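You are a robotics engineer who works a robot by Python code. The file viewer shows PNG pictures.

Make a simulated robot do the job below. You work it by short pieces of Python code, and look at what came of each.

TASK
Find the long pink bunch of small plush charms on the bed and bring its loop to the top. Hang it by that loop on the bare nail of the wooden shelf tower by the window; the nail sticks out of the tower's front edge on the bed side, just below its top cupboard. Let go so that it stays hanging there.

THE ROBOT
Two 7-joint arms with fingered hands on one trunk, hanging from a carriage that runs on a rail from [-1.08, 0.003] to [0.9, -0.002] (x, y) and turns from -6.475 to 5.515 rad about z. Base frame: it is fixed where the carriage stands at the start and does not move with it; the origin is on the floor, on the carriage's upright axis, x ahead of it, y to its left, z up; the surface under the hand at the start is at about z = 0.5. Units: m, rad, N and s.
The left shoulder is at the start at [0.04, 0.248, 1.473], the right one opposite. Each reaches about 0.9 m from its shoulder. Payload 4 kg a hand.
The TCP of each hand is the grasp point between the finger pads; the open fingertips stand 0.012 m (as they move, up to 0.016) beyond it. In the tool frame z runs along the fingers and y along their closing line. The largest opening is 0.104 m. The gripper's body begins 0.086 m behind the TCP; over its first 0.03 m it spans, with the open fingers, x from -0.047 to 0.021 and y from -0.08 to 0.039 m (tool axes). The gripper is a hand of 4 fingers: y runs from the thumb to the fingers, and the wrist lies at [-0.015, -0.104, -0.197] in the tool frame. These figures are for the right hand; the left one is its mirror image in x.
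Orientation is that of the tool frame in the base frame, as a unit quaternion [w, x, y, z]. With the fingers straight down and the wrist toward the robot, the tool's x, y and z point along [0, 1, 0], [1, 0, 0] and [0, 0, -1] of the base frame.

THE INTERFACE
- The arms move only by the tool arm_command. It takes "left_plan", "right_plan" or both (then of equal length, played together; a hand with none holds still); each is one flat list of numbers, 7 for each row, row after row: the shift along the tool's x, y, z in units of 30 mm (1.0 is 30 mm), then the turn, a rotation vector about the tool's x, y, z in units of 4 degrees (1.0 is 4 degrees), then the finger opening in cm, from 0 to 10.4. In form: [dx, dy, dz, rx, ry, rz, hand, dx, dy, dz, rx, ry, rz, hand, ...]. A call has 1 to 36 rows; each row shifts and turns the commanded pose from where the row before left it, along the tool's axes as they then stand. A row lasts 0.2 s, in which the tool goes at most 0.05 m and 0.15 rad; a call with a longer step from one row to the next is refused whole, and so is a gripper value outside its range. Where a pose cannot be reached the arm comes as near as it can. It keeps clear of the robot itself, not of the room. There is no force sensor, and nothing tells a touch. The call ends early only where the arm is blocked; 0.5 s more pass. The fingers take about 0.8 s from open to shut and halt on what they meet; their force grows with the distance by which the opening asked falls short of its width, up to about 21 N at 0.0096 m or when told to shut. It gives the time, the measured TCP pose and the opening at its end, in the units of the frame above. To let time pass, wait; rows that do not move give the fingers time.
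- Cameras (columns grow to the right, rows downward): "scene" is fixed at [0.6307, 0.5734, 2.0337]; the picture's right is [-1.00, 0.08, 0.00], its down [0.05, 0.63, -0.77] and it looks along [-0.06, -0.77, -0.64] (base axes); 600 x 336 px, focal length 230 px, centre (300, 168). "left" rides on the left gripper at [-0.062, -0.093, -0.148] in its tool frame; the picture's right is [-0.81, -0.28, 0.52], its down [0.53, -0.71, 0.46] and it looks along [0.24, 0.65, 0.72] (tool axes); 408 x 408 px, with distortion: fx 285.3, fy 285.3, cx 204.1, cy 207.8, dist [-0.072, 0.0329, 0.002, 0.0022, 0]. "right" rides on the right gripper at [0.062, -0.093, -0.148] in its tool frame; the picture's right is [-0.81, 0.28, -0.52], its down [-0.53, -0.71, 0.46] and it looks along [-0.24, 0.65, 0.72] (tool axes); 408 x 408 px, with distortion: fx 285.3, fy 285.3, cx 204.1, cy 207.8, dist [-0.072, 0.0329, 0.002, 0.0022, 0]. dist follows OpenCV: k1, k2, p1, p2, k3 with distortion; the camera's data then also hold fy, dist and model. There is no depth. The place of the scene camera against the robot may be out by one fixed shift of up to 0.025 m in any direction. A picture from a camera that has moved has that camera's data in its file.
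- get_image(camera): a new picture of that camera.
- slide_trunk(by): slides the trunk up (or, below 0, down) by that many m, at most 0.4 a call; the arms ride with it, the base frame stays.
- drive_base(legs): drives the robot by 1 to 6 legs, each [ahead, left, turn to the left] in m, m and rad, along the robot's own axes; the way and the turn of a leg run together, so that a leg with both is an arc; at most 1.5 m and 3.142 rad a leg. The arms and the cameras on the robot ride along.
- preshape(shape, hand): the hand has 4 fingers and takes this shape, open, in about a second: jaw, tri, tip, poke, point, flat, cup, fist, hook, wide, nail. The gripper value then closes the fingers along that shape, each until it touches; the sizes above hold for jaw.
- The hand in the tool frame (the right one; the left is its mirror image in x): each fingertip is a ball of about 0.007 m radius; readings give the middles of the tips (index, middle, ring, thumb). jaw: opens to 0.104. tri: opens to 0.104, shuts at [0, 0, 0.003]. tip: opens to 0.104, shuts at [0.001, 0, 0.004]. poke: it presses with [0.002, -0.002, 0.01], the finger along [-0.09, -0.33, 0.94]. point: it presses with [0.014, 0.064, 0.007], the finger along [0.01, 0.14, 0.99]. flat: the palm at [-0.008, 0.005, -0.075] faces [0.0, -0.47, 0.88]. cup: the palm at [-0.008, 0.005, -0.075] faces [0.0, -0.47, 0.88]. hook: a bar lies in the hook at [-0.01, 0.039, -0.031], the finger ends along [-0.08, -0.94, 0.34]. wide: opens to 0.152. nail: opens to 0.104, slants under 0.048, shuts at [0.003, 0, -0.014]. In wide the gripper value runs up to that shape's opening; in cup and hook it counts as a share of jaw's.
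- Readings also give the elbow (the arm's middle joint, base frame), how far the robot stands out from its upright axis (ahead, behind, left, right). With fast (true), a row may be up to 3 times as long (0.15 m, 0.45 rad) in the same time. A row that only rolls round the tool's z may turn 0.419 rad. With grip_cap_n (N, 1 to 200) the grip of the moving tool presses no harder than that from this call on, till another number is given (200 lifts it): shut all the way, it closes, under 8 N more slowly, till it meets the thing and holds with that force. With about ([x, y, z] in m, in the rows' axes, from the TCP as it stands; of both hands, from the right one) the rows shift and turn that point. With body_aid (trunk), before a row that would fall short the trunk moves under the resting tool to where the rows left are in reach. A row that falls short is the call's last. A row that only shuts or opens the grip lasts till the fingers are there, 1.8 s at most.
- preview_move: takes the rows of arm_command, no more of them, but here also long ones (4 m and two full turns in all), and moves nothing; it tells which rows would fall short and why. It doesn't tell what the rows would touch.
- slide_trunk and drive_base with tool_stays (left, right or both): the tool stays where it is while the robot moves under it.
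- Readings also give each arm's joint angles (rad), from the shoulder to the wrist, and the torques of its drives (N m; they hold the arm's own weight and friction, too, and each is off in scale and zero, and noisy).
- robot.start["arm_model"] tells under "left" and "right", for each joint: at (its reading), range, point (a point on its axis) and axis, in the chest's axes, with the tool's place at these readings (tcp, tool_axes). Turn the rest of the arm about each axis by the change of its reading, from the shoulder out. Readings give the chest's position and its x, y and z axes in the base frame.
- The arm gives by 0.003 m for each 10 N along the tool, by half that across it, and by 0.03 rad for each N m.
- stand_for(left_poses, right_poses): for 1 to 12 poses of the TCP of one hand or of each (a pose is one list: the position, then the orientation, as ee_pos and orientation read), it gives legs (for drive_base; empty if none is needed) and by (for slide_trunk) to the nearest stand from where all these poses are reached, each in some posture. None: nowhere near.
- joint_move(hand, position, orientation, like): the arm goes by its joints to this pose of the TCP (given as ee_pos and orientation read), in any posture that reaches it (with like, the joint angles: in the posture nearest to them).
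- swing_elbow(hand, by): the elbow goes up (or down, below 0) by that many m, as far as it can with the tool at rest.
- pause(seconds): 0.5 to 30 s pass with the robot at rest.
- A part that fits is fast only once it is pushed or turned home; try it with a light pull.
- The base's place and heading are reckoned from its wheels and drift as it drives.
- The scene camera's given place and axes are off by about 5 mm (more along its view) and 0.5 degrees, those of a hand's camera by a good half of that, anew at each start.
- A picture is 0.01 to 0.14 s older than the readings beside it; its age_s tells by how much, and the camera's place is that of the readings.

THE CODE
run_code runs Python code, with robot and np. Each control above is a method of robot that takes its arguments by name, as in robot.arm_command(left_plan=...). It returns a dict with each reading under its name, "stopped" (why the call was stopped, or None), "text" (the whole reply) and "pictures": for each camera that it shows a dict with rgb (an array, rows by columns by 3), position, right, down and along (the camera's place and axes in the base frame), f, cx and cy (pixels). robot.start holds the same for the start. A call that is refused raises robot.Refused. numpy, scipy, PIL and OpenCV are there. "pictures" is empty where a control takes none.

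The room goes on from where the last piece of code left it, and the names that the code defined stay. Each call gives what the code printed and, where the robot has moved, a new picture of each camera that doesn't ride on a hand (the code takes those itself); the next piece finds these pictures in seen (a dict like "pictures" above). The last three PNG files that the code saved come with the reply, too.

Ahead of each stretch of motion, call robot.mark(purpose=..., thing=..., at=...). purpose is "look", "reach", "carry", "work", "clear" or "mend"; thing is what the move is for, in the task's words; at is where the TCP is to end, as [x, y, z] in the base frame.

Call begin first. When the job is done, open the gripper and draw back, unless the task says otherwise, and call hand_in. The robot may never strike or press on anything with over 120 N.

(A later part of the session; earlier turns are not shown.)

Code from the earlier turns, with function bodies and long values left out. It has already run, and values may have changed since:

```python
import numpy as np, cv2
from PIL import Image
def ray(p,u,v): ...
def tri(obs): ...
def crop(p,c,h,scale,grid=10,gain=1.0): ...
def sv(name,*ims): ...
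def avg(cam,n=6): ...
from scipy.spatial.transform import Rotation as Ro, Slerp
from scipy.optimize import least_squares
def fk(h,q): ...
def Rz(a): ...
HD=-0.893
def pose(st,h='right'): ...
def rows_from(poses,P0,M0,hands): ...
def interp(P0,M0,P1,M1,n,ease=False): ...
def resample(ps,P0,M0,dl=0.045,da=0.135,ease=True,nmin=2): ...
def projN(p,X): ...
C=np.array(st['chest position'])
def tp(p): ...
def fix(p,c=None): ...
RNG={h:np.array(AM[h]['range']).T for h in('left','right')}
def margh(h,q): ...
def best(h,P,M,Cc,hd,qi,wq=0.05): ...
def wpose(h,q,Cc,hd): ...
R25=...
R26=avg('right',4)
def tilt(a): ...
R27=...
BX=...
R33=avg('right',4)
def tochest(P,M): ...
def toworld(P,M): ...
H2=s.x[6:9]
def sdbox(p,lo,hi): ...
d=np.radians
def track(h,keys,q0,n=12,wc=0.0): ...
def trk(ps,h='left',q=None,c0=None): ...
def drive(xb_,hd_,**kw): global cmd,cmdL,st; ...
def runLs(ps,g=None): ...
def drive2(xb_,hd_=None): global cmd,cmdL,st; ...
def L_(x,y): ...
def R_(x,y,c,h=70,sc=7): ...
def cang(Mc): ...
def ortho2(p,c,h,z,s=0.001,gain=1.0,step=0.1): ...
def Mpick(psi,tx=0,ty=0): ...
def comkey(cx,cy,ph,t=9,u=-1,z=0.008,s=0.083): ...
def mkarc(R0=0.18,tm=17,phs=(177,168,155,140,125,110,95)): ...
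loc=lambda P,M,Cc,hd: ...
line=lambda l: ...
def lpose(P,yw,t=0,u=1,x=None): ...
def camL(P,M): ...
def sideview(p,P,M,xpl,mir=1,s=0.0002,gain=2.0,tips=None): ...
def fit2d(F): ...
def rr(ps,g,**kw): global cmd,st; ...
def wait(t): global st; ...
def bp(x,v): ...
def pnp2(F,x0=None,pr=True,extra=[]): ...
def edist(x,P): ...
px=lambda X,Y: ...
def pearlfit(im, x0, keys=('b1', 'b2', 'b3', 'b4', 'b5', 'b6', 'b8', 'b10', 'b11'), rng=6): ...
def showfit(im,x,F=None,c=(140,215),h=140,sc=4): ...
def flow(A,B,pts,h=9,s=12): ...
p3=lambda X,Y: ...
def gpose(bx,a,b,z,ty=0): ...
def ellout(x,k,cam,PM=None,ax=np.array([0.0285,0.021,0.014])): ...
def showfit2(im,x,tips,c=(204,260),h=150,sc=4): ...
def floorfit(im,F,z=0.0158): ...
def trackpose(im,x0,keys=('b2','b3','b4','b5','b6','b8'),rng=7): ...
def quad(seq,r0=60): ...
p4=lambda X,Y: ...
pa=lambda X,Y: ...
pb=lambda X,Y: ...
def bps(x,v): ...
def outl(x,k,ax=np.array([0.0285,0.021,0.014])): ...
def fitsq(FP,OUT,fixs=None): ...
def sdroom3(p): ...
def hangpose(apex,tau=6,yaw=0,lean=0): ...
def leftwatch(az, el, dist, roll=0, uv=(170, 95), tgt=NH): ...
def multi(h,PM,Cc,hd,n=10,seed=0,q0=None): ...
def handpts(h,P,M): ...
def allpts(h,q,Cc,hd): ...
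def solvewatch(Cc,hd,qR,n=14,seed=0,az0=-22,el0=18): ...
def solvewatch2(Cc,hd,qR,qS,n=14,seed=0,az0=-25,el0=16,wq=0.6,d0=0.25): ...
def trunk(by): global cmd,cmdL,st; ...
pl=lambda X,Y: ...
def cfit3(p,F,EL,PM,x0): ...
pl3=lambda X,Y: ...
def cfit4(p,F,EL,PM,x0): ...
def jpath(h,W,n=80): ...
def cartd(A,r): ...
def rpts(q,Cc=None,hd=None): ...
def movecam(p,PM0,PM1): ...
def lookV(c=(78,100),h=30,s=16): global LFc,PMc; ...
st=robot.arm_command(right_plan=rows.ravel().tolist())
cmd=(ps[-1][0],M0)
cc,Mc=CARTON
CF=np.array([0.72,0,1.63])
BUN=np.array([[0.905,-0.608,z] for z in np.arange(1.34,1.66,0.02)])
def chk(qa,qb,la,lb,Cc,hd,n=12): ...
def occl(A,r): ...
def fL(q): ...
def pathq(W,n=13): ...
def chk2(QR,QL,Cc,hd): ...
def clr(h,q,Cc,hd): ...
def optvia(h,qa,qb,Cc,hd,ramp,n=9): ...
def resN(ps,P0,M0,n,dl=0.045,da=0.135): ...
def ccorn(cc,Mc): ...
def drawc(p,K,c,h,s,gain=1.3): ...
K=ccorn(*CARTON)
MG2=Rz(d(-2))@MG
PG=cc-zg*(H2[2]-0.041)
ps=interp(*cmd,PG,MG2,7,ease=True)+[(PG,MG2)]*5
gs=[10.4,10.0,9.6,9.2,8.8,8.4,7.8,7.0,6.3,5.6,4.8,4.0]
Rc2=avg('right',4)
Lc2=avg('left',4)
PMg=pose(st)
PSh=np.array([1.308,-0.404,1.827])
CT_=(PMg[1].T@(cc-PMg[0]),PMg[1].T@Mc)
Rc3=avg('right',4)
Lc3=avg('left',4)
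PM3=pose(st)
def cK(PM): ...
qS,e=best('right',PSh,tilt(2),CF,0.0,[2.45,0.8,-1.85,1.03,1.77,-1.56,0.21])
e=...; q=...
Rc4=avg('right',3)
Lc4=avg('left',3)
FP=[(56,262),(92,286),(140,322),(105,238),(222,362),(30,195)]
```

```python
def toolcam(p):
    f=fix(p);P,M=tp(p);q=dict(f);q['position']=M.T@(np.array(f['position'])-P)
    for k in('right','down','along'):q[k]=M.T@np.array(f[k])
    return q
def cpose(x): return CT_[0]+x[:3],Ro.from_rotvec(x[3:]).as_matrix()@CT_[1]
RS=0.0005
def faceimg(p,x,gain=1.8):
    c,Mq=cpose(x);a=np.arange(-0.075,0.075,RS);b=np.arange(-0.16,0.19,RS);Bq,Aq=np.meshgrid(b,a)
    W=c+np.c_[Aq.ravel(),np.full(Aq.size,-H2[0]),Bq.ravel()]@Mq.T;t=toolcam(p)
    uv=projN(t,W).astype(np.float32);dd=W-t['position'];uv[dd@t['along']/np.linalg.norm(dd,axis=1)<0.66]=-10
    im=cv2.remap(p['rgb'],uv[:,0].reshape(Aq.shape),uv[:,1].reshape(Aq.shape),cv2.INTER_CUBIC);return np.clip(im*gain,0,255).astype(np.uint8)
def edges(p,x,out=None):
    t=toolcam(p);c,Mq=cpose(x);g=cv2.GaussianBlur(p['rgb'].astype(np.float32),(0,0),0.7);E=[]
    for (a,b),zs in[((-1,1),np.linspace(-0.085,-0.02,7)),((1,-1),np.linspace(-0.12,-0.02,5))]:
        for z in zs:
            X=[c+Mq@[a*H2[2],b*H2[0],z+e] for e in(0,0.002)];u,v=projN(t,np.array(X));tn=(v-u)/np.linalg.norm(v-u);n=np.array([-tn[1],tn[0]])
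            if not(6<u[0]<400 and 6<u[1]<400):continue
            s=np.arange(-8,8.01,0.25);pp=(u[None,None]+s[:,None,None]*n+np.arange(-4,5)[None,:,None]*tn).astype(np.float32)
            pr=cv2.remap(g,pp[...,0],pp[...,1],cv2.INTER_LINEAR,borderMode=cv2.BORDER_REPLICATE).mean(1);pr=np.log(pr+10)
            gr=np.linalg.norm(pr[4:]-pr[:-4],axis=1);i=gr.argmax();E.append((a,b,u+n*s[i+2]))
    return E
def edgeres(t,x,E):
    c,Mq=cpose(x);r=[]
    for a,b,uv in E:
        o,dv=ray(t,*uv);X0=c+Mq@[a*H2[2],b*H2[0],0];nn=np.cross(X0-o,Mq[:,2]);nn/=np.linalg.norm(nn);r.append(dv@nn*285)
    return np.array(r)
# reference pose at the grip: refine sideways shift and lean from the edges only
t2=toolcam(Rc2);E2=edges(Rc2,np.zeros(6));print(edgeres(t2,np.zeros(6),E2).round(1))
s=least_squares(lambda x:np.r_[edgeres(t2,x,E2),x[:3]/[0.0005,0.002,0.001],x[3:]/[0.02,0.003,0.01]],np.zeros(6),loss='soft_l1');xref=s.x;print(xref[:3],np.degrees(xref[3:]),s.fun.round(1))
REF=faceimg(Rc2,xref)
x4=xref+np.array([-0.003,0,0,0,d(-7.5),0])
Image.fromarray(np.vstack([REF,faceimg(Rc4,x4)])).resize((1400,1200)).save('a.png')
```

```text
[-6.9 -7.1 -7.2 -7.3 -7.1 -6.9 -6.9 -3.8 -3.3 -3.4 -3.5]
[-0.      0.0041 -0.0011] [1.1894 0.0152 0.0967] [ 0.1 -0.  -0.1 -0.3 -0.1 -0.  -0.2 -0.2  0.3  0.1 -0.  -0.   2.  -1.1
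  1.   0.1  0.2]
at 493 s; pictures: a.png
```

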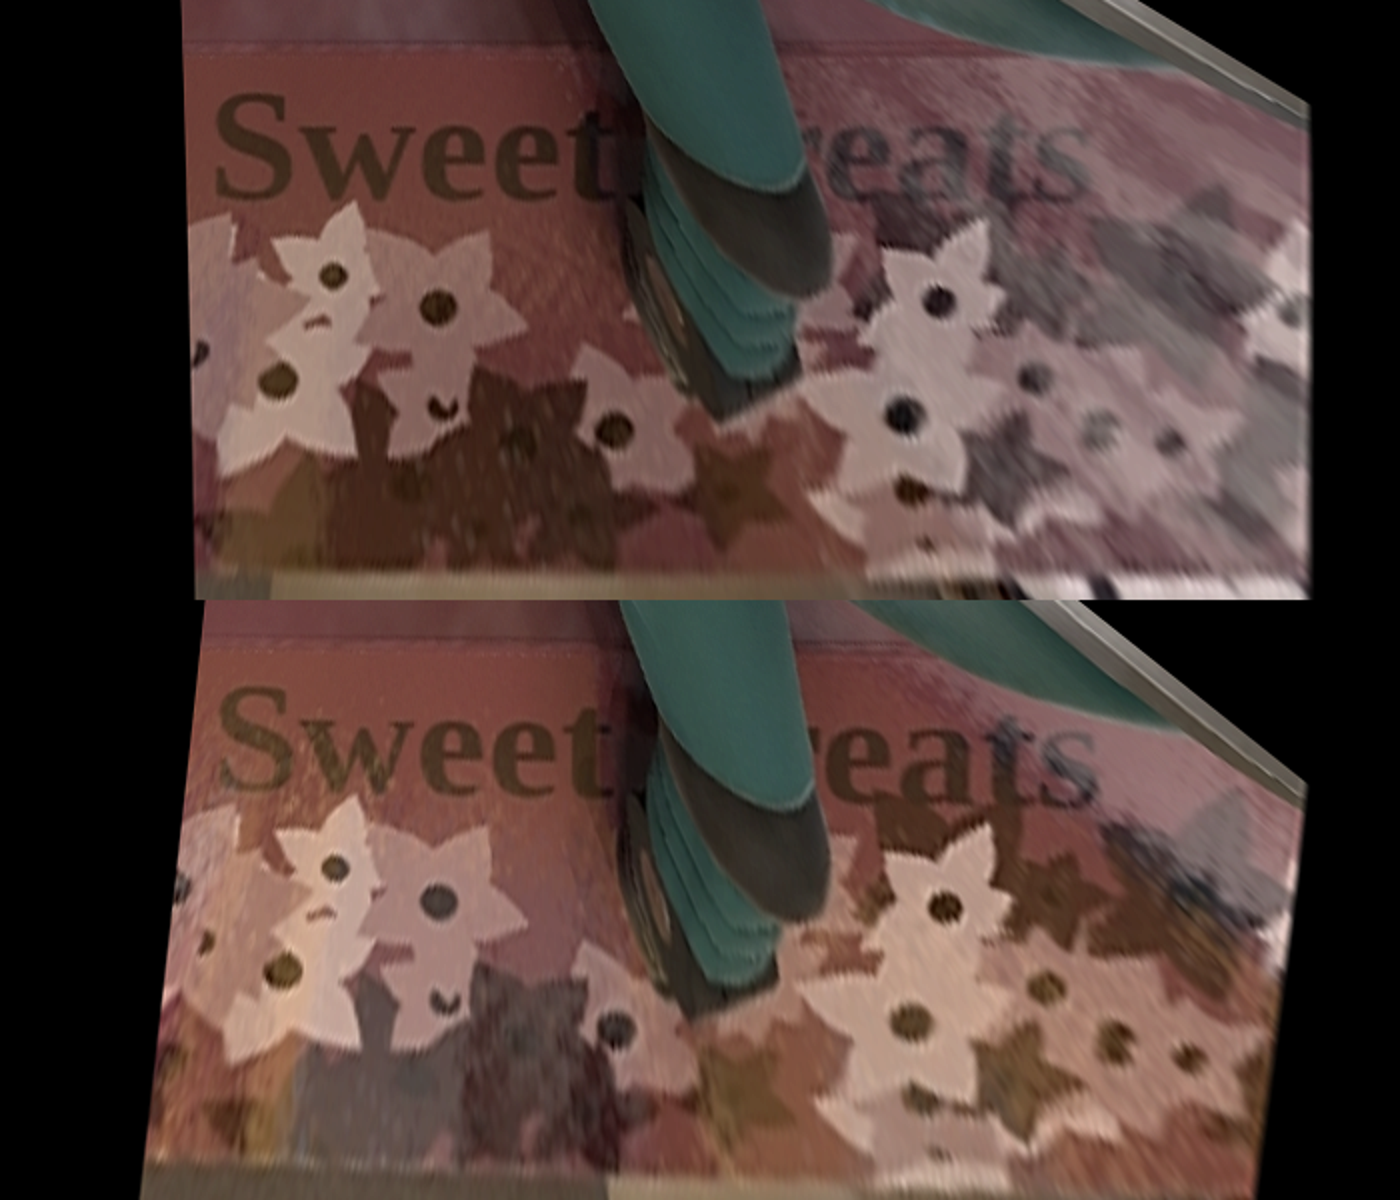

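```python
DOT={k:np.array([-(BX[k][2]-1.8012),-H2[0],-(BX[k][1]+0.406)]) for k in['d1','d2','d3','d4','d6','d7']}
def finddots(p,x):
    im=faceimg(p,x,1.0).astype(np.float32).mean(2);t=toolcam(p);c,Mq=cpose(x);out={}
    g=np.log(im+5);dog=cv2.GaussianBlur(g,(0,0),10)-cv2.GaussianBlur(g,(0,0),4.5)
    for k,v in DOT.items():
        i,j=int((v[0]+0.075)/RS),int((v[2]+0.16)/RS);w=dog[i-17:i+18,j-17:j+18];a,b=np.unravel_index(w.argmax(),w.shape)
        out[k]=projN(t,(c+Mq@[(i-17+a)*RS-0.075,-H2[0],(j-17+b)*RS-0.16])[None])[0]
    return out
def fitc(p,x0,it=2,useE=True):
    t=toolcam(p);x=x0
    for _ in range(it):
        Dd=finddots(p,x);E=edges(p,x) if useE else []
        def f(x):
            c,Mq=cpose(x);r=(projN(t,np.array([c+Mq@DOT[k] for k in Dd]))-np.array(list(Dd.values()))).ravel()
            return np.r_[r,0.5*edgeres(t,x,E),((np.array([-0.005,0.0015,0.003])-c)@Mq[:,1])/0.0007]
        s=least_squares(f,x,loss='soft_l1');x=s.x
    c,Mq=cpose(x);print('centre',c,'rot',np.degrees(x[3:]).round(1),'res',s.fun.round(1));return x
xr=fitc(Rc2,xref);x4=fitc(Rc4,x4)
for nm,p,x,PM in[('grip',Rc2,xr,PMg),('now',Rc4,x4,PM3)]:
    c,Mq=cpose(x);print(nm,PM[0]+PM[1]@c,(PM[1]@Mq).round(3).tolist())
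Image.fromarray(np.vstack([faceimg(Rc2,xr),faceimg(Rc4,x4)])).resize((1400,1200)).save('a.png')
c,Mq=cpose(x4);K4=ccorn(PM3[0]+PM3[1]@c,PM3[1]@Mq)
sv('b.png',drawc(Lc4,K4,(155,335),100,5))
```

```text
centre [-0.0029  0.0008  0.0256] rot [-0.4  1.3 -0.3] res [ 0.7  0.1  0.2 -0.2 -0.4 -0.3 -0.6 -0.7  0.8 -0.6  0.2  0.5  0.1 -0.
 -0.1 -0.2 -0.3 -0.4 -0.7 -2.5  0.   0.   0.   0.2]
centre [-0.0064  0.0007  0.0248] rot [ 0.1 -6.9  0.2] res [-0.1 -0.3 -0.   0.1 -0.1 -0.3  0.3  0.2 -0.1 -0.6  0.3  0.3  0.2  0.2
  0.1 -0.  -0.1 -0.3 -0.3  0.1  0.2 -0.5 -0.8  0.2]
grip [ 0.5468 -0.3848  0.6954] [[0.512, -0.859, 0.01], [-0.858, -0.512, -0.028], [0.029, 0.005, -1.0]]
now [ 0.5466 -0.385   1.0713] [[0.514, -0.856, -0.051], [-0.85, -0.516, 0.107], [-0.118, -0.012, -0.993]]
at 493 s; pictures: a.png, b.png
```

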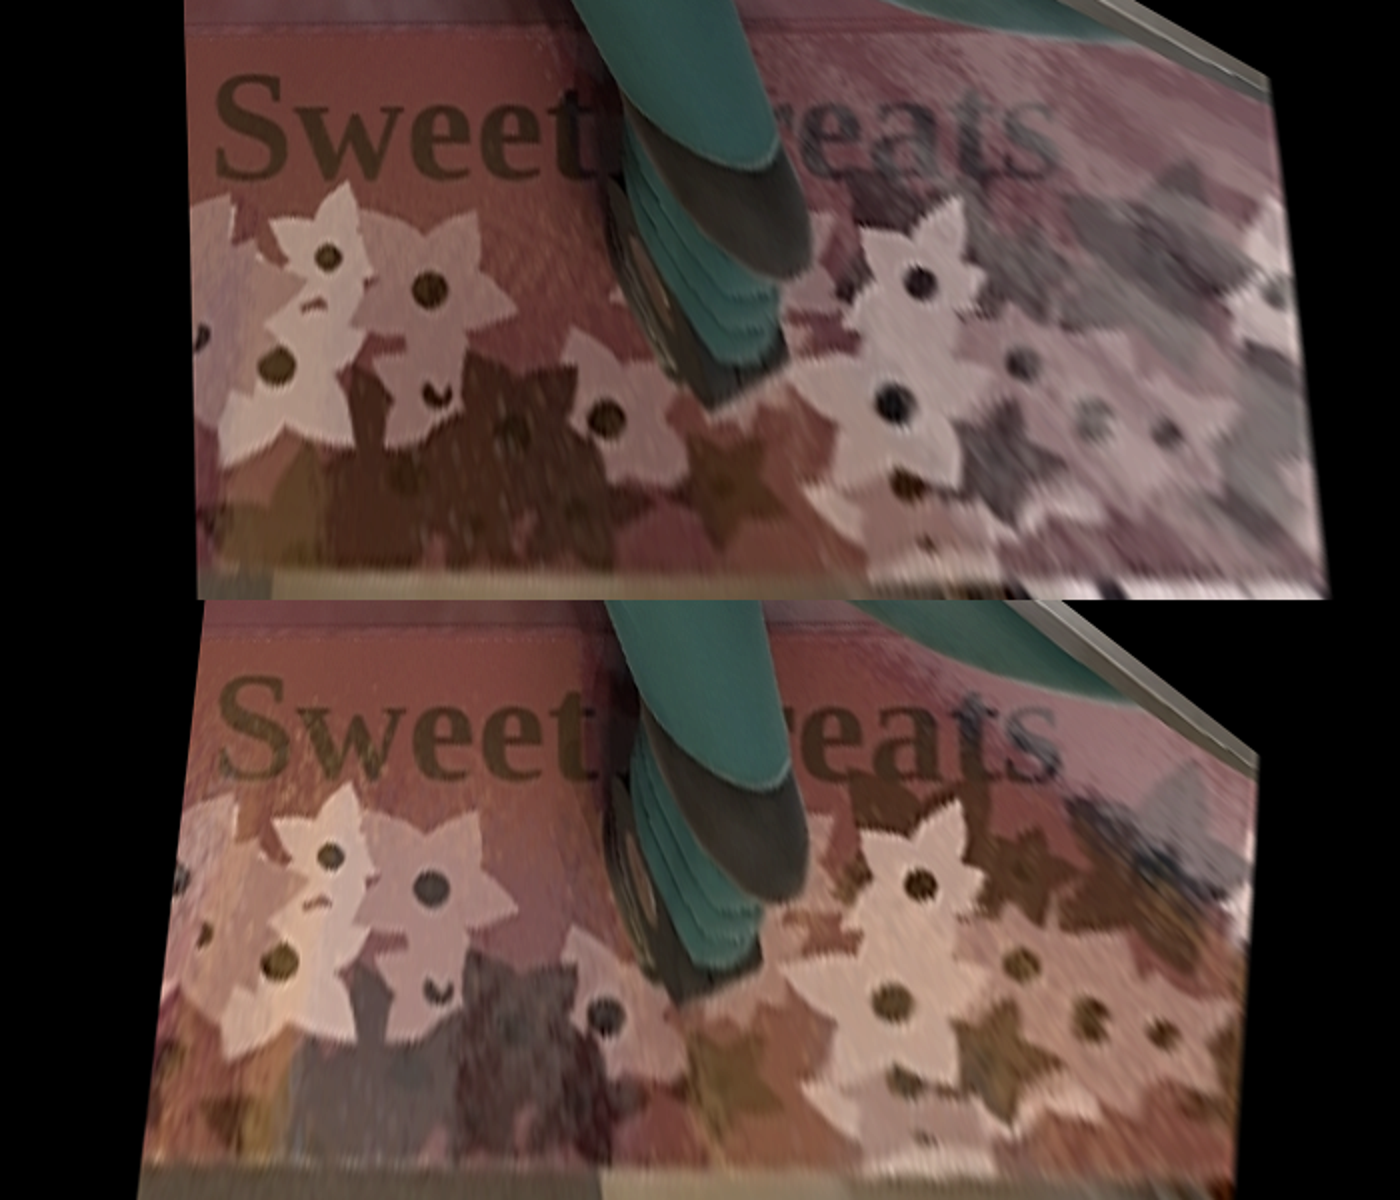

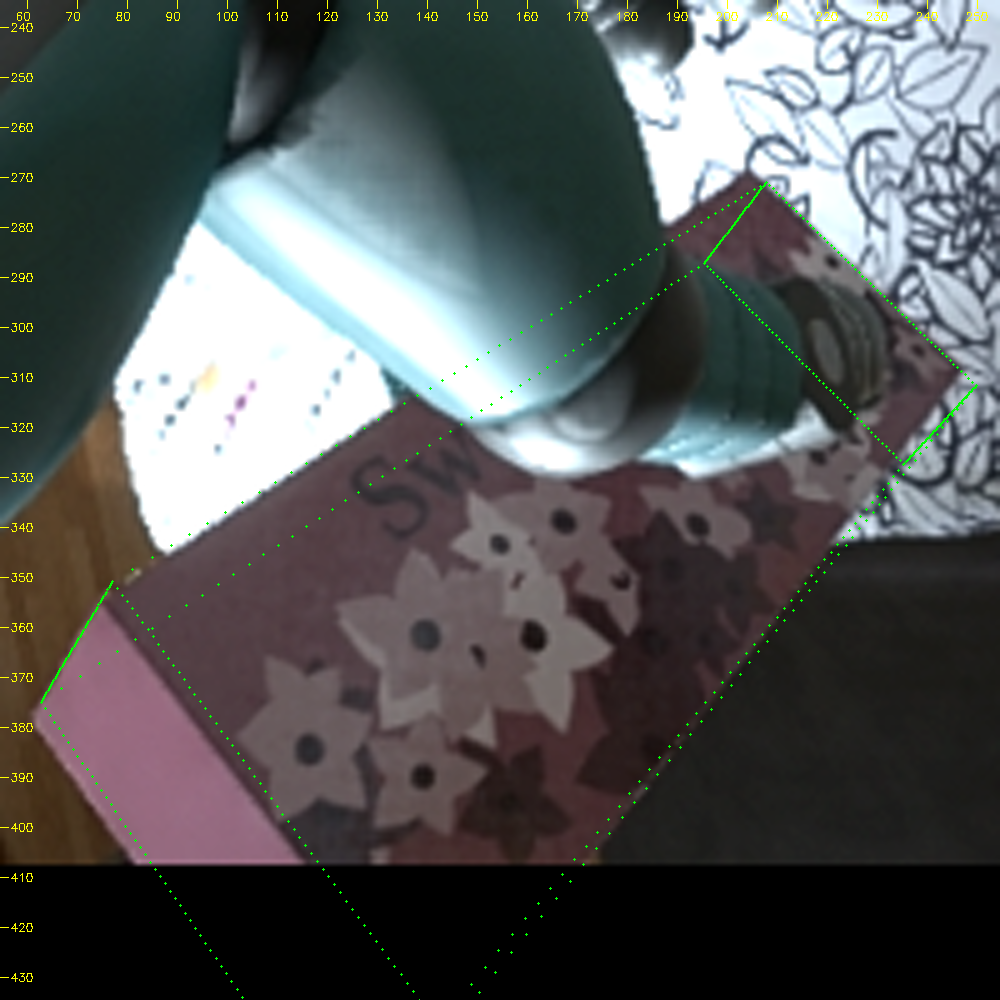

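```python
qRn=np.array(st['right_joint angles']);qLn=np.array(st['left_joint angles'])
cT,MT=cpose(x4+np.array([0,0,0,0,d(-1.0),0]))
MW=np.c_[[0,0,-1.],[1.,0,0],[0,-1.,0]];print(np.linalg.det(MW))
MSh=MW@MT.T;print(MSh.round(3))
Pw=np.array([1.13,-0.28,1.835])
PU,MU=toworld(Pw-CF,MSh)
qU,e=best('right',PU,MU,C,HD,[2.6,1.05,-1.6,1.8,1.75,-1.75,0.8]);print(qU.round(2),e)
ps=interp(*cmd,PU,MU,16)
tr=trk(ps,'right')
for q,e in tr:print(q.round(2),round(e,3))
```

```text
1.0
[[-0.013  0.999  0.032]
 [ 0.991  0.008  0.132]
 [ 0.132  0.033 -0.991]]
[ 2.59  1.08 -1.6   1.76  1.86 -1.72  0.79] 0.006369948725569894
[-0.42  0.29 -0.76  1.5   1.41  1.46  0.47] 0.001
[-0.5   0.42 -0.74  1.76  1.45  1.37  0.25] 0.001
[-0.57  0.54 -0.71  2.    1.52  1.29  0.04] 0.001
[-0.63  0.66 -0.66  2.22  1.63  1.23 -0.17] 0.002
[-0.68  0.78 -0.58  2.42  1.79  1.2  -0.38] 0.004
[-0.71  0.93 -0.47  2.6   2.    1.2  -0.58] 0.005
[-0.75  1.1  -0.28  2.77  2.29  1.25 -0.73] 0.007
[-0.89  1.14  0.16  2.9   2.69  1.21 -0.94] 0.017
[-0.78  1.07  0.52  2.95  3.27  1.23 -1.26] 0.029
[-0.02  0.59  0.31  2.9   3.65  1.7  -1.95] 0.027
[ 0.63 -0.23  0.25  2.77  3.06  2.3  -2.93] 0.016
[ 0.93 -0.2   0.27  2.61  2.95  2.5  -3.08] 0.014
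[ 1.15 -0.14  0.26  2.42  2.93  2.62 -3.15] 0.013
[ 1.33 -0.09  0.24  2.22  2.94  2.69 -3.21] 0.012
[ 1.49 -0.05  0.23  2.    2.96  2.72 -3.27] 0.011
[ 1.65 -0.02  0.21  1.76  2.97  2.72 -3.33] 0.011
at 493 s; pictures: none, as the robot has not moved
```

```python
CPT=np.array([[a*0.037,0,b] for a in(-1,1) for b in(-0.155,-0.08,0,0.08,0.155)])
def rcpts(q,Cc,hd):
    P,M,A,r=allpts('right',q,Cc,hd);return P,M,A,r,P+(cT+CPT@MT.T)@M.T
_,_,BL,rL=allpts('left',qLn,C,HD)
def evalq(q):
    P,M,A,r,Kc=rcpts(q,C,HD);AA=np.vstack([A,Kc]);rr_=np.r_[r,np.full(len(Kc),0.05)]
    room=min((sdroom3(AA)-rr_).min(),(np.linalg.norm(AA[:,None]-BUN[None],axis=2)-rr_[:,None]).min()-0.04)
    arms=(np.linalg.norm(AA[:,None]-BL[None],axis=2)-rr_[:,None]-rL[None]).min()
    Lc=(AA[3:]-C)@Rz(HD);body=(np.minimum(sdbox(Lc,[-0.1,-0.2,-0.14],[0.12,0.2,0.15]),sdbox(Lc,[-0.1,-0.1,0],[0.1,0.1,1.5]))-rr_[3:]).min()
    own=(np.linalg.norm(Kc[:,None]-A[None,:6],axis=2)-0.05-r[None,:6]).min()
    return P,M,Kc,room,arms,body,own
NQ=16
def f(v):
    Q=pathq([qRn,v[:7],v[7:],qU],NQ);E=[evalq(q) for q in Q];Ks=np.array([e[2][[0,4,7]] for e in E])
    return np.r_[(np.diff(Ks,axis=0)*8).ravel(),(np.diff(Q,axis=0)*1.2).ravel(),[20*max(0,0.15-e[3]) for e in E],[20*max(0,0.10-e[4]) for e in E],[20*max(0,0.08-e[5]) for e in E],[20*max(0,0.03-e[6]) for e in E],(4*np.maximum(0,0.35-np.minimum(Q-RNG['right'][0],RNG['right'][1]-Q))).ravel()]
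s=least_squares(f,np.r_[qRn+(qU-qRn)/3,qRn+(qU-qRn)*2/3],max_nfev=25);VQ=s.x.reshape(2,7);print(VQ.round(2),s.cost)
for q in pathq([qRn,*VQ,qU],NQ):
    P,M,Kc,*cl=evalq(q);print(q.round(2),tochest(P,M)[0].round(2),'z',tochest(P,M)[1][:,2].round(1),'x',tochest(P,M)[1][:,0].round(1),np.round(cl,2))
```

```text
[[ 0.46  1.52 -1.14  2.17  1.64  0.2   0.67]
 [ 0.63  1.57 -1.08  2.21  1.69 -0.03  0.68]] 6.20311817326008
[-0.33  0.16 -0.77  1.21  1.4   1.54  0.7 ] [ 0.31 -0.19 -0.55] z [ 1. -0. -0.] x [ 0. -0.  1.] [0.26 0.22 0.23 0.13]
[-0.27  0.48 -0.92  1.43  1.42  1.38  0.69] [ 0.35 -0.21 -0.51] z [0.9 0.3 0. ] x [-0.  0.  1.] [0.26 0.21 0.22 0.14]
[-0.17  0.75 -1.02  1.62  1.45  1.19  0.68] [ 0.38 -0.21 -0.47] z [ 0.8  0.6 -0. ] x [-0.   0.1  1. ] [0.22 0.19 0.22 0.16]
[-0.06  0.98 -1.09  1.79  1.49  0.99  0.67] [ 0.4  -0.21 -0.44] z [ 0.7  0.7 -0.1] x [-0.   0.2  1. ] [0.2  0.16 0.23 0.17]
[ 0.07  1.18 -1.12  1.93  1.53  0.78  0.67] [ 0.42 -0.22 -0.4 ] z [ 0.5  0.8 -0.2] x [-0.   0.3  1. ] [0.18 0.15 0.21 0.18]
[ 0.22  1.34 -1.14  2.04  1.57  0.55  0.67] [ 0.44 -0.22 -0.36] z [ 0.4  0.9 -0.3] x [0.  0.4 0.9] [0.17 0.14 0.2  0.18]
[ 0.38  1.47 -1.14  2.13  1.62  0.32  0.67] [ 0.44 -0.23 -0.32] z [ 0.2  0.9 -0.4] x [0.  0.5 0.9] [0.17 0.13 0.2  0.19]
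[ 0.55  1.56 -1.11  2.2   1.67  0.06  0.67] [ 0.46 -0.23 -0.26] z [ 0.2  0.8 -0.5] x [-0.   0.5  0.8] [0.16 0.14 0.22 0.19]
[ 0.77  1.57 -1.08  2.2   1.72 -0.19  0.68] [ 0.48 -0.23 -0.2 ] z [ 0.1  0.8 -0.6] x [-0.1  0.6  0.8] [0.15 0.13 0.24 0.18]
[ 1.    1.57 -1.09  2.2   1.75 -0.44  0.7 ] [ 0.49 -0.23 -0.14] z [ 0.1  0.7 -0.7] x [-0.1  0.7  0.7] [0.15 0.12 0.25 0.18]
[ 1.23  1.55 -1.11  2.17  1.78 -0.67  0.71] [ 0.49 -0.24 -0.09] z [ 0.   0.7 -0.7] x [-0.1  0.7  0.7] [0.16 0.13 0.25 0.17]
[ 1.48  1.51 -1.15  2.14  1.81 -0.9   0.73] [ 0.48 -0.25 -0.03] z [ 0.   0.6 -0.8] x [-0.1  0.8  0.6] [0.17 0.14 0.24 0.15]
[ 1.74  1.45 -1.21  2.08  1.83 -1.13  0.74] [ 0.47 -0.26  0.03] z [ 0.   0.5 -0.9] x [-0.1  0.9  0.5] [0.18 0.16 0.23 0.14]
[ 2.01  1.36 -1.3   2.    1.85 -1.34  0.76] [ 0.45 -0.27  0.08] z [ 0.   0.4 -0.9] x [-0.1  0.9  0.4] [0.21 0.19 0.23 0.13]
[ 2.29  1.24 -1.43  1.9   1.86 -1.54  0.77] [ 0.43 -0.27  0.14] z [ 0.   0.3 -1. ] x [-0.1  1.   0.3] [0.23 0.21 0.23 0.11]
[ 2.59  1.08 -1.6   1.76  1.86 -1.72  0.79] [ 0.41 -0.28  0.2 ] z [ 0.   0.1 -1. ] x [-0.   1.   0.1] [0.26 0.25 0.22 0.1 ]
at 493 s; pictures: none, as the robot has not moved
```

```python
ps=resample(jpath('right',[qRn,*VQ,qU]),*cmd,dl=0.04,da=0.11);print(len(ps))
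pv=robot.preview_move(right_plan=rows_from(ps[:36],*cmd,4.0))['text'];print(pv)
if pv.startswith('every') and len(ps)<=36:
    rr(ps,4.0);print(st['right_elbow'],st['stands out'],C)
    Rc5=avg('right',3);PM5=pose(st);x5=fitc(Rc5,x4)
    sv('a.png',cv2.resize(Rc5['rgb'],None,fx=2,fy=2));sv('b.png',faceimg(Rc5,x5))
```

```text
30
every row is in reach
right fingertips at the last pose, as now bent (base frame): [[0.535, -0.523, 1.833], [0.52, -0.532, 1.831], [0.506, -0.541, 1.833], [0.495, -0.467, 1.831]]
None [ 0.5106 -0.4957  1.8356] err [-0.0016  0.0005  0.0024] [ 0.06 -0.08  0.19] q [2.035, 0.993, -0.902, 1.766, 1.634, -1.991, 0.84] 
 tips [[0.0055, 0.0358, 0.0041], [-0.0109, 0.0359, 0.0034], [-0.0268, 0.0345, 0.0007], [0.001, -0.0329, 0.0036]] w 0.0503 t 499.0
[0.2161, -0.435, 1.7383] [0.476, 0.094, 0.528, 0.587] [ 0.5493 -0.0013  1.6318]
centre [-0.0081  0.0009  0.0255] rot [ 0.1 -9.7  1.3] res [ 0.4  0.   0.7  0.2 -2.  -1.5 -1.7 -0.2  0.4  0.6  0.6 -0.   0.5 -1.4
  0.1 -3.5  0.1 -0.  -0.2 -0.4  1.2 -0.2  0.1  0.2 -0.2]
at 499 s; pictures: scene, a.png, b.png
```

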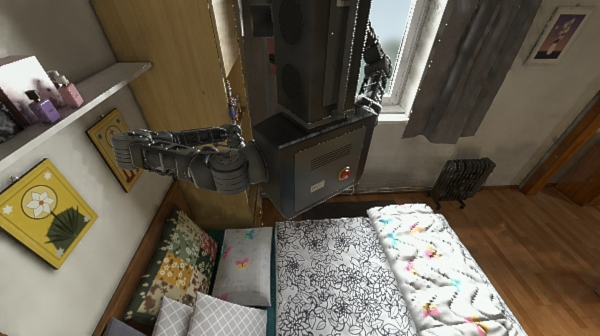

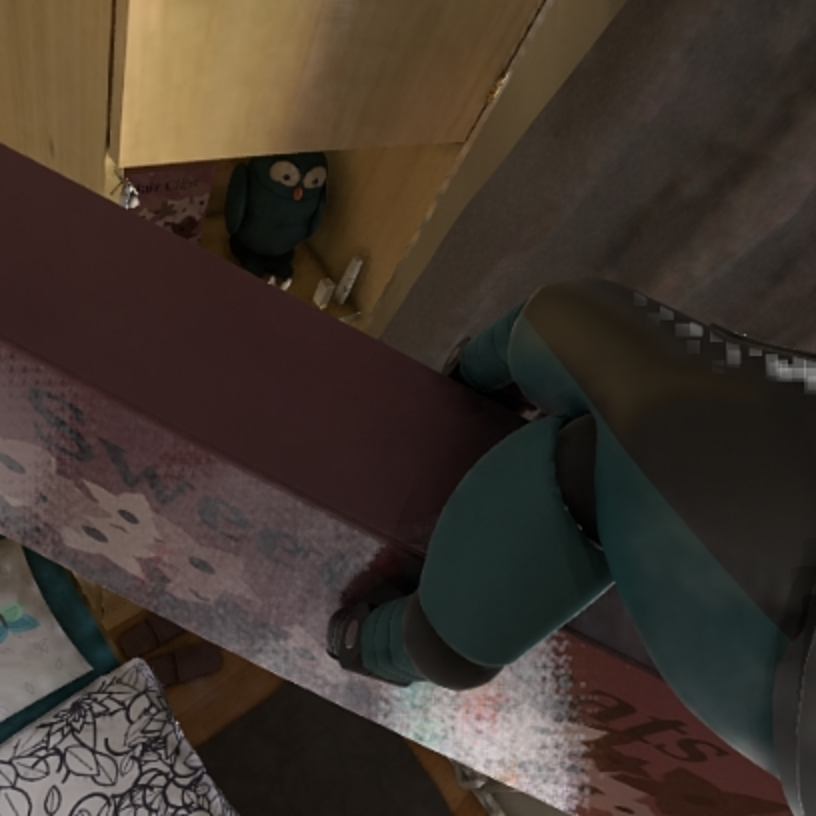

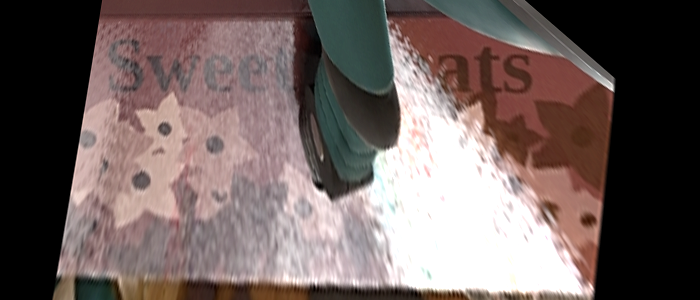

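```python
qRn=np.array(st['right_joint angles']);qLn=np.array(st['left_joint angles'])
cT,MT=cpose(x5);MSh=MW@MT.T
CEN=np.array([1.308,-0.404,1.802])
def tcpfor(cen,M=None): M=MSh if M is None else M;return np.array(cen)-M@cT,M
c0=tochest(*cmd)
for xb,hd in[(0.66,0.15),(0.70,0.15),(0.66,0.25),(0.70,0.25),(0.74,0.25),(0.66,0.35),(0.70,0.35)]:
    Cc=np.array([xb,0,C[2]]);keys=[c0]+[loc(*tcpfor(c),Cc,hd) for c in[(1.19,-0.39,1.815),(1.308,-0.404,1.812),CEN]]
    tr=track('right',keys,qRn,n=5)
    el=[wpose('right',q,Cc,hd)[2][3] for q,_ in tr]
    P,M,A,r,Kc=rcpts(qRn,Cc,hd);_,_,B,rb=allpts('left',qLn,Cc,hd)
    print(xb,hd,'carton maxx %.3f'%(Kc[:,0].max()+0.035),'left %.2f'%(sdroom3(B)-rb).min(),'err %.3f'%max(e for _,e in tr),'marg %.2f'%min(margh('right',q) for q,_ in tr[4:]))
    for i in(4,14):print('    ',tr[i][0].round(2),el[i].round(2))
```

```text
0.66 0.15 carton maxx 1.164 left 0.21 err 0.003 marg 0.22
     [ 2.44  1.17 -1.51  1.38  1.65 -1.79  0.42] [ 0.88 -0.51  1.75]
     [ 2.36  0.92 -1.68  0.9   1.69 -1.59  0.17] [ 0.93 -0.45  1.79]
0.7 0.15 carton maxx 1.204 left 0.18 err 0.003 marg 0.16
     [ 2.5   1.25 -1.52  1.5   1.68 -1.84  0.47] [ 0.9  -0.52  1.74]
     [ 2.48  1.03 -1.77  1.11  1.73 -1.6   0.26] [ 0.94 -0.48  1.78]
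0.66 0.25 carton maxx 1.199 left 0.23 err 0.003 marg 0.13
     [ 2.54  1.28 -1.54  1.44  1.6  -1.88  0.43] [ 0.9  -0.51  1.73]
     [ 2.53  1.06 -1.83  1.01  1.68 -1.61  0.21] [ 0.94 -0.46  1.78]
0.7 0.25 carton maxx 1.239 left 0.19 err 0.003 marg 0.06
     [ 2.58  1.34 -1.5   1.54  1.62 -1.95  0.49] [ 0.93 -0.52  1.72]
     [ 2.59  1.16 -1.81  1.19  1.65 -1.68  0.29] [ 0.96 -0.49  1.76]
0.74 0.25 carton maxx 1.279 left 0.17 err 0.004 marg -0.02
     [ 2.6   1.39 -1.44  1.64  1.66 -2.03  0.54] [ 0.96 -0.52  1.71]
     [ 2.61  1.25 -1.73  1.34  1.62 -1.76  0.35] [ 0.98 -0.5   1.74]
0.66 0.35 carton maxx 1.230 left 0.25 err 0.004 marg 0.01
     [ 2.6   1.37 -1.48  1.48  1.52 -2.    0.43] [ 0.93 -0.5   1.71]
     [ 2.6   1.19 -1.78  1.09  1.56 -1.71  0.23] [ 0.96 -0.46  1.76]
0.7 0.35 carton maxx 1.270 left 0.21 err 0.005 marg -0.07
     [ 2.61  1.42 -1.42  1.58  1.55 -2.08  0.49] [ 0.96 -0.5   1.7 ]
     [ 2.62  1.28 -1.69  1.25  1.52 -1.81  0.3 ] [ 0.99 -0.48  1.74]
at 499 s; pictures: none, as the robot has not moved
```

```python
def track0(h,keys,q0,n=6,m=0.03):
    q=np.array(q0,float);l_,h_=RNG[h];out=[]
    for a,b in zip(keys[:-1],keys[1:]):
        for P_,M_ in interp(*a,*b,n):
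            qp=q.copy()
            def f(x):
                p,mm,_=fk(h,x);return np.r_[(p-P_)*100,Ro.from_matrix(mm@M_.T).as_rotvec()*30,0.3*(x-qp),np.maximum(0,m-np.minimum(x-l_,h_-x))*10]
            s=least_squares(f,q);q=s.x;out.append((q,np.linalg.norm(s.fun[:6])))
    return out
def towd(p): return sdbox(np.atleast_2d(p),[0.90,-1.25,0],[1.4,-0.598,2.4])
for xb,hd in[(0.60,0.1),(0.62,0.0),(0.62,0.15),(0.62,0.3),(0.64,0.15),(0.64,0.3)]:
    Cc=np.array([xb,0,C[2]]);keys=[c0]+[loc(*tcpfor(c),Cc,hd) for c in[(1.19,-0.39,1.815),(1.308,-0.404,1.812),CEN]]
    tr=track0('right',keys,qRn)
    el=np.array([wpose('right',q,Cc,hd)[2][3] for q,_ in tr])
    print(xb,hd,'err %.3f'%max(e for _,e in tr),'elbow gap %.3f'%(towd(el).min()-0.08),'start',wpose('right',qRn,Cc,hd)[2][3].round(2))
    for i in(5,17):print('    ',tr[i][0].round(2),el[i].round(2))
```

```text
0.6 0.1 err 1.253 elbow gap 0.039 start [ 0.86 -0.48  1.74]
     [ 2.04  0.92 -1.01  1.12  1.36 -1.84  0.29] [ 0.87 -0.47  1.74]
     [ 2.17  0.47 -1.09  0.18  1.2  -1.58 -0.15] [ 0.92 -0.34  1.81]
0.62 0.0 err 1.413 elbow gap 0.034 start [ 0.83 -0.51  1.74]
     [ 2.02  0.83 -1.02  1.11  1.4  -1.81  0.3 ] [ 0.87 -0.47  1.75]
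     [ 2.15  0.38 -1.08  0.18  1.25 -1.57 -0.14] [ 0.91 -0.34  1.81]
0.62 0.15 err 0.007 elbow gap 0.034 start [ 0.9  -0.47  1.74]
     [ 2.04  1.03 -0.98  1.24  1.38 -1.9   0.34] [ 0.89 -0.48  1.73]
     [ 2.11  0.71 -1.08  0.58  1.23 -1.69  0.02] [ 0.94 -0.4   1.78]
0.62 0.3 err 0.002 elbow gap 0.039 start [ 0.97 -0.42  1.74]
     [ 2.16  1.23 -1.05  1.34  1.38 -1.97  0.36] [ 0.92 -0.48  1.72]
     [ 2.15  0.98 -1.13  0.82  1.24 -1.77  0.1 ] [ 0.96 -0.42  1.75]
0.64 0.15 err 0.003 elbow gap 0.028 start [ 0.92 -0.47  1.74]
     [ 2.04  1.08 -0.97  1.31  1.41 -1.92  0.38] [ 0.9  -0.49  1.73]
     [ 2.08  0.8  -1.06  0.76  1.26 -1.73  0.1 ] [ 0.95 -0.42  1.76]
0.64 0.3 err 0.002 elbow gap 0.029 start [ 0.99 -0.42  1.74]
     [ 2.25  1.28 -1.14  1.4   1.44 -1.98  0.4 ] [ 0.92 -0.49  1.72]
     [ 2.19  1.06 -1.22  0.94  1.32 -1.78  0.16] [ 0.97 -0.44  1.75]
at 499 s; pictures: none, as the robot has not moved
```

```python
for hd in np.linspace(HD,0.2,7):
    P,M,A,r,Kc=rcpts(qRn,C,hd);_,_,B,rb=allpts('left',qLn,C,hd)
    Kk=np.array(list(ccorn(P+M@cT,M@MT).values()))
    print(round(hd,2),(sdroom3(A)-r).min().round(3),sdroom3(Kk).min().round(3),(sdroom3(B)-rb).min().round(3))
drive(0.63,0.2)
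Rc6=avg('right',4);PM6=pose(st);x6=fitc(Rc6,x5);print(PM6[0],st['right_elbow'],st['right_fingertips'])
sv('a.png',cv2.resize(Rc6['rgb'],None,fx=2,fy=2,interpolation=cv2.INTER_CUBIC));sv('b.png',faceimg(Rc6,x6))
```

```text
-1.05 0.351 0.269 0.105
-0.84 0.241 0.236 0.111
-0.63 0.148 0.255 0.138
-0.42 0.115 0.146 0.187
-0.22 0.168 0.046 0.255
-0.01 0.115 0.118 0.281
0.2 0.092 0.164 0.312
drive None [0.6352, -0.0001, 0.188] [ 0.6363 -0.0004  1.6328] [ 0.0002 -0.0017  0.0006] 503.5
centre [-0.0078  0.001   0.0261] rot [ 0.5 -8.9  0.8] res [ 0.4 -0.3  0.6  0.3 -1.1  0.3 -2.5 -0.4 -0.1 -0.   1.2  0.3 -2.6 -1.1
  0.4  0.3  0.  -0.1 -0.2  0.2  0.2 -0.9  2.7  1.3 -0.6]
[ 1.0905 -0.2008  1.8348] [0.9374, -0.4594, 1.7358] [[0.0056, 0.0363, 0.0037], [-0.0109, 0.0359, 0.0034], [-0.027, 0.0355, 0.0001], [0.0009, -0.0321, 0.0034]]
at 504 s; pictures: scene, a.png, b.png
```

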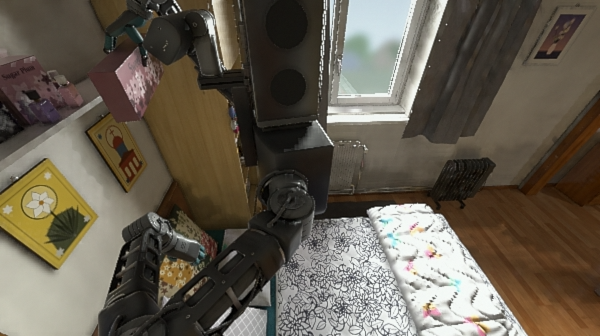

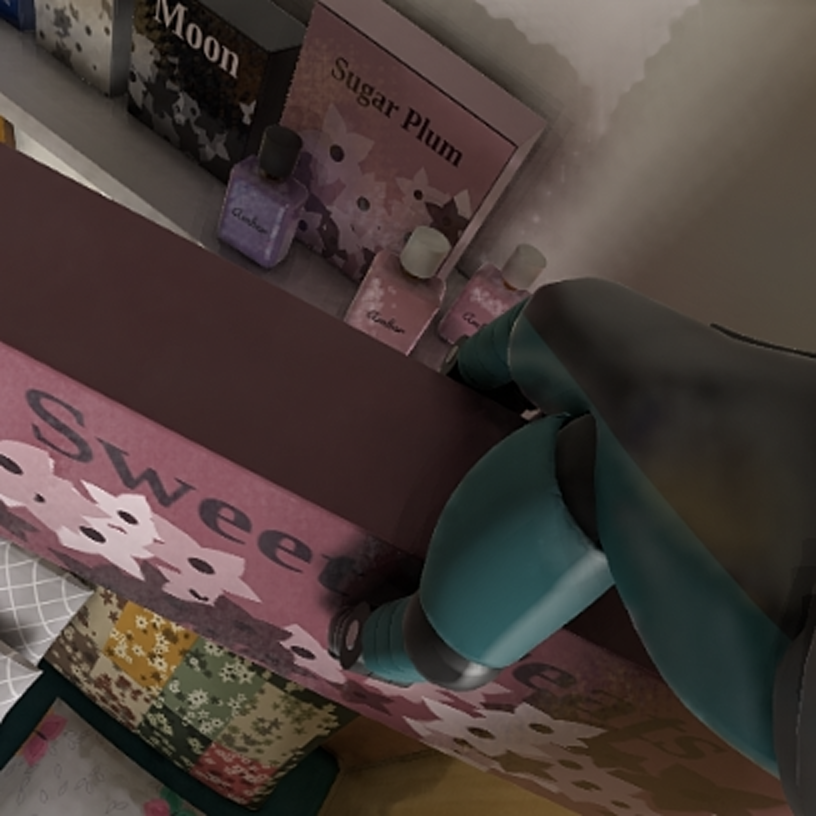

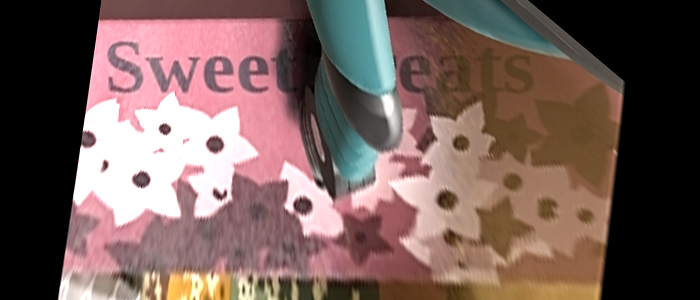

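```python
sv('a.png',crop(R25,(130,60),60,7,gain=1.2),crop(R26,(80,95),90,4.667,gain=1.2))
sv('b.png',crop(Rc6,(200,110),90,5.5,gain=1.6))
sv('c.png',crop(R33,(75,55),55,8,gain=1.2))
```

```text
at 504 s; pictures: a.png, b.png, c.png
```

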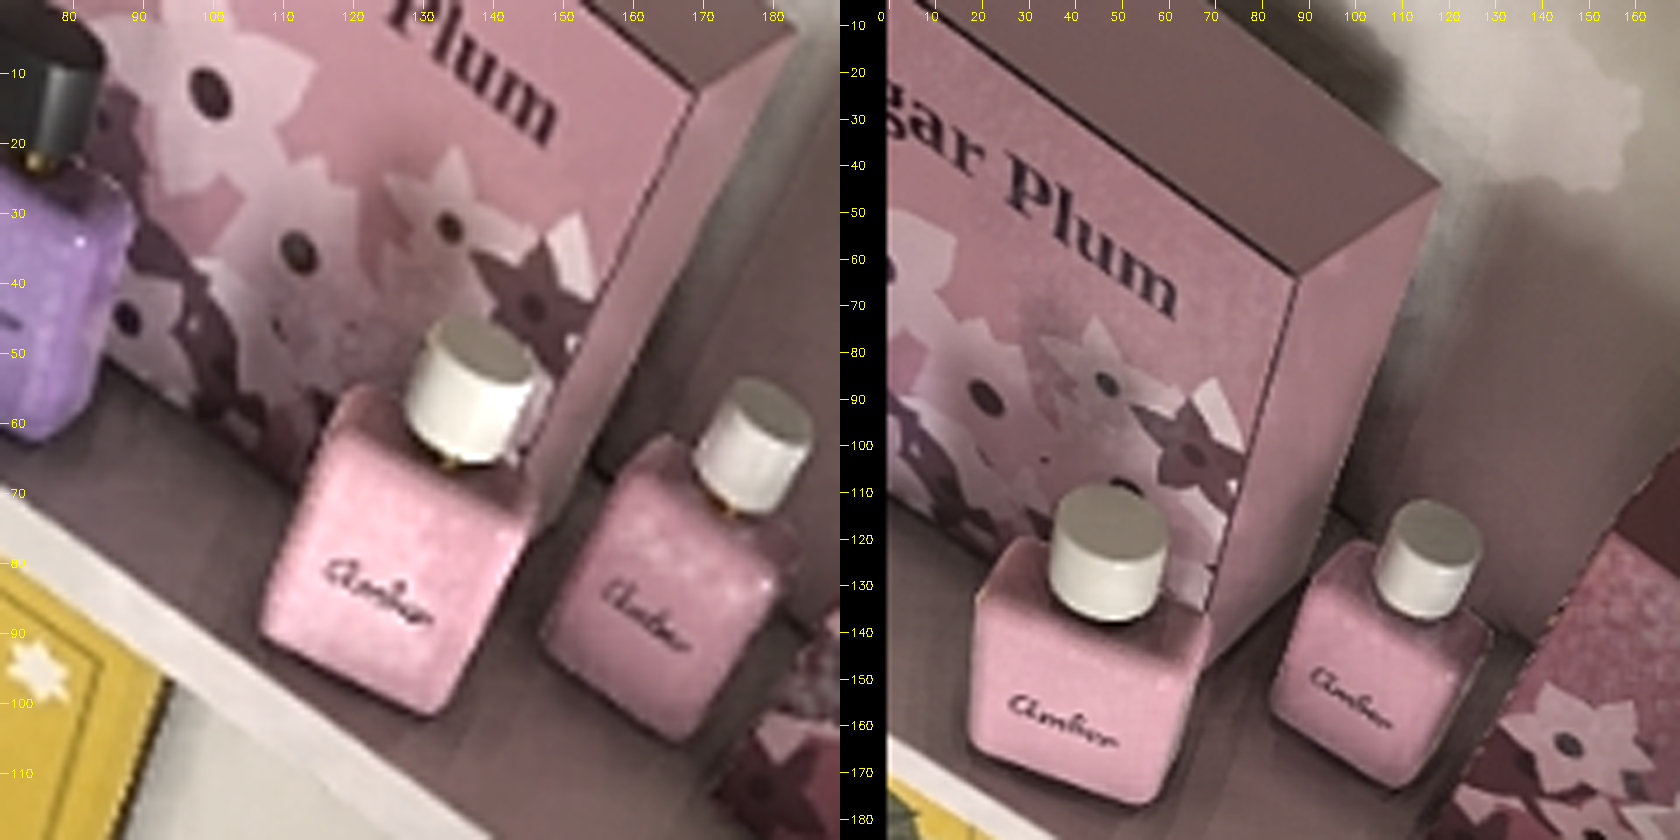

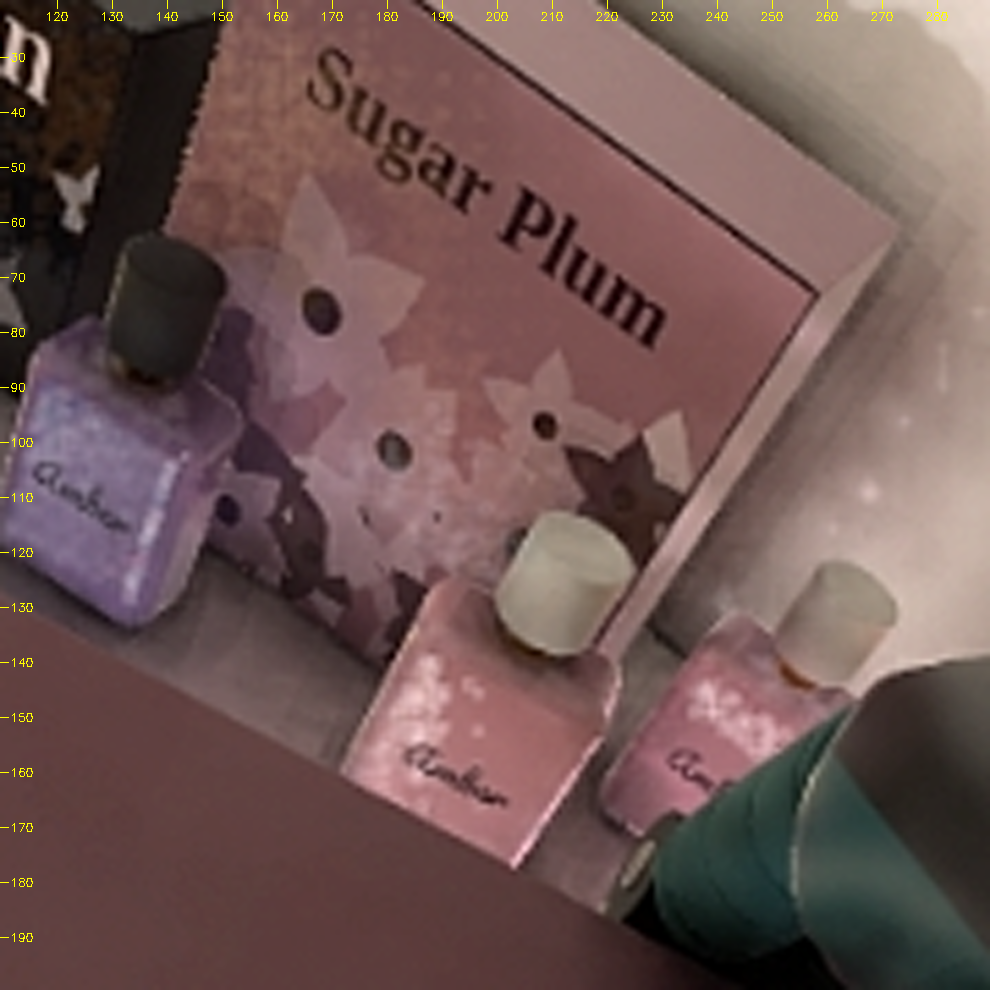

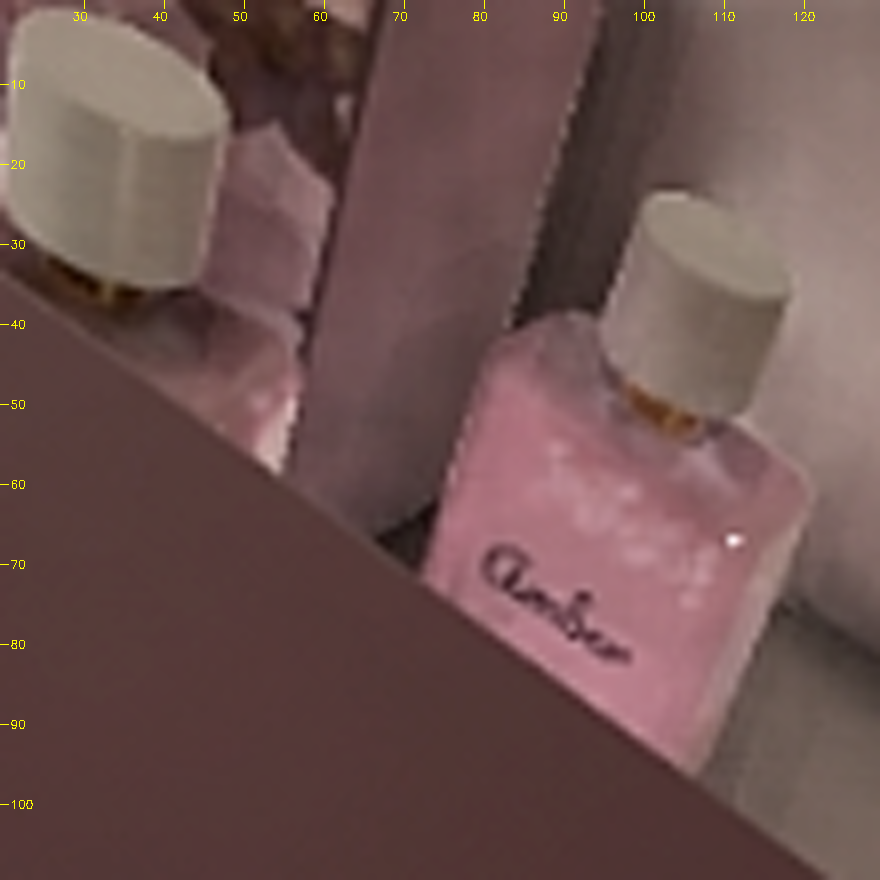

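```python
O={'spf':((168.8,12.8),(87.4,63.9),None,(258.0,73.0)),'spb':((183.4,3.8),(118.3,43.9),None,(272.6,61.7)),
'b':((112.1,35.5),(20.8,89.8),None,(181.1,101.5)),'c':((133.8,32.1),(46.7,86.8),None,(208.6,97.0)),'dd':((145.6,43.4),(65.4,102.0),None,(222.8,110.2)),
'cap1':((138.4,49.4),(47.8,117.0),(35.4,8.8),(215.0,119.0)),'cap2':((178.8,58.2),(117.2,119.4),(109,30.1),(264.8,127.5)),
'A1':((118.4,81.2),(28.7,156.0),None,(186.0,157.3)),'A2':((157.5,84.5),(93.2,150.4),(82.6,70.5),(233.9,158.2))}
for usefix in(False,True):
    ff=fix if usefix else (lambda p:p)
    SX={}
    for k,v in O.items():
        ob=[(ff(p),*uv) for p,uv in zip((R25,R26,R33),v[:3]) if uv];SX[k],e=tri(ob)
        if usefix:print(k,SX[k],e)
    pc=ff(Rc6)
    def f(x): return (projN(pc,np.array([SX[k]+x for k in O]))-np.array([v[3] for v in O.values()])).ravel()
    s=least_squares(f,np.zeros(3));print('fix',usefix,'shift old->now',s.x,s.fun.round(1))
print(tp(R25)[0],tp(R26)[0],tp(R33)[0])
sv('a.png',crop(R25,(215,85),60,7,gain=1.6),crop(R26,(170,150),70,6,gain=1.6))
sv('b.png',crop(R26,(290,310),60,7,gain=1.6),crop(R27,(340,350),60,7,gain=1.9))
```

```text
fix False shift old->now [ 0.0015 -0.0009 -0.0002] [-0.2  0.1  0.1 -0.3 -0.1  0.1 -0.   0.2 -0.1  0.3  0.7  0.1  0.1 -0.3
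 -0.3 -0.  -0.2 -0.2]
spf [ 1.3028 -0.1415  1.873 ] [0.0005, 0.0005]
spb [ 1.3616 -0.1417  1.8731] [0.0006, 0.0006]
b [ 1.3024 -0.0774  1.7884] [0.0003, 0.0003]
c [ 1.3022 -0.1065  1.8164] [0.0006, 0.0006]
dd [ 1.3025 -0.1294  1.8132] [0.0004, 0.0004]
cap1 [ 1.2654 -0.1338  1.8207] [0.001, 0.0002, 0.0011]
cap2 [ 1.3207 -0.1825  1.8193] [0.0012, 0.0003, 0.0012]
A1 [ 1.2514 -0.1279  1.7625] [0.0004, 0.0004]
A2 [ 1.3077 -0.174   1.7636] [0.0011, 0.0002, 0.0011]
fix True shift old->now [ 0.002  -0.0003  0.0003] [-0.3  0.1 -0.  -0.2 -0.2  0.1 -0.1  0.2 -0.1  0.3  0.8 -0.   0.3 -0.3
 -0.2 -0.  -0.1 -0.2]
[ 0.9606 -0.302   1.9089] [ 1.1586 -0.3023  1.9099] [ 1.0998 -0.3599  1.8427]
at 504 s; pictures: a.png, b.png
```

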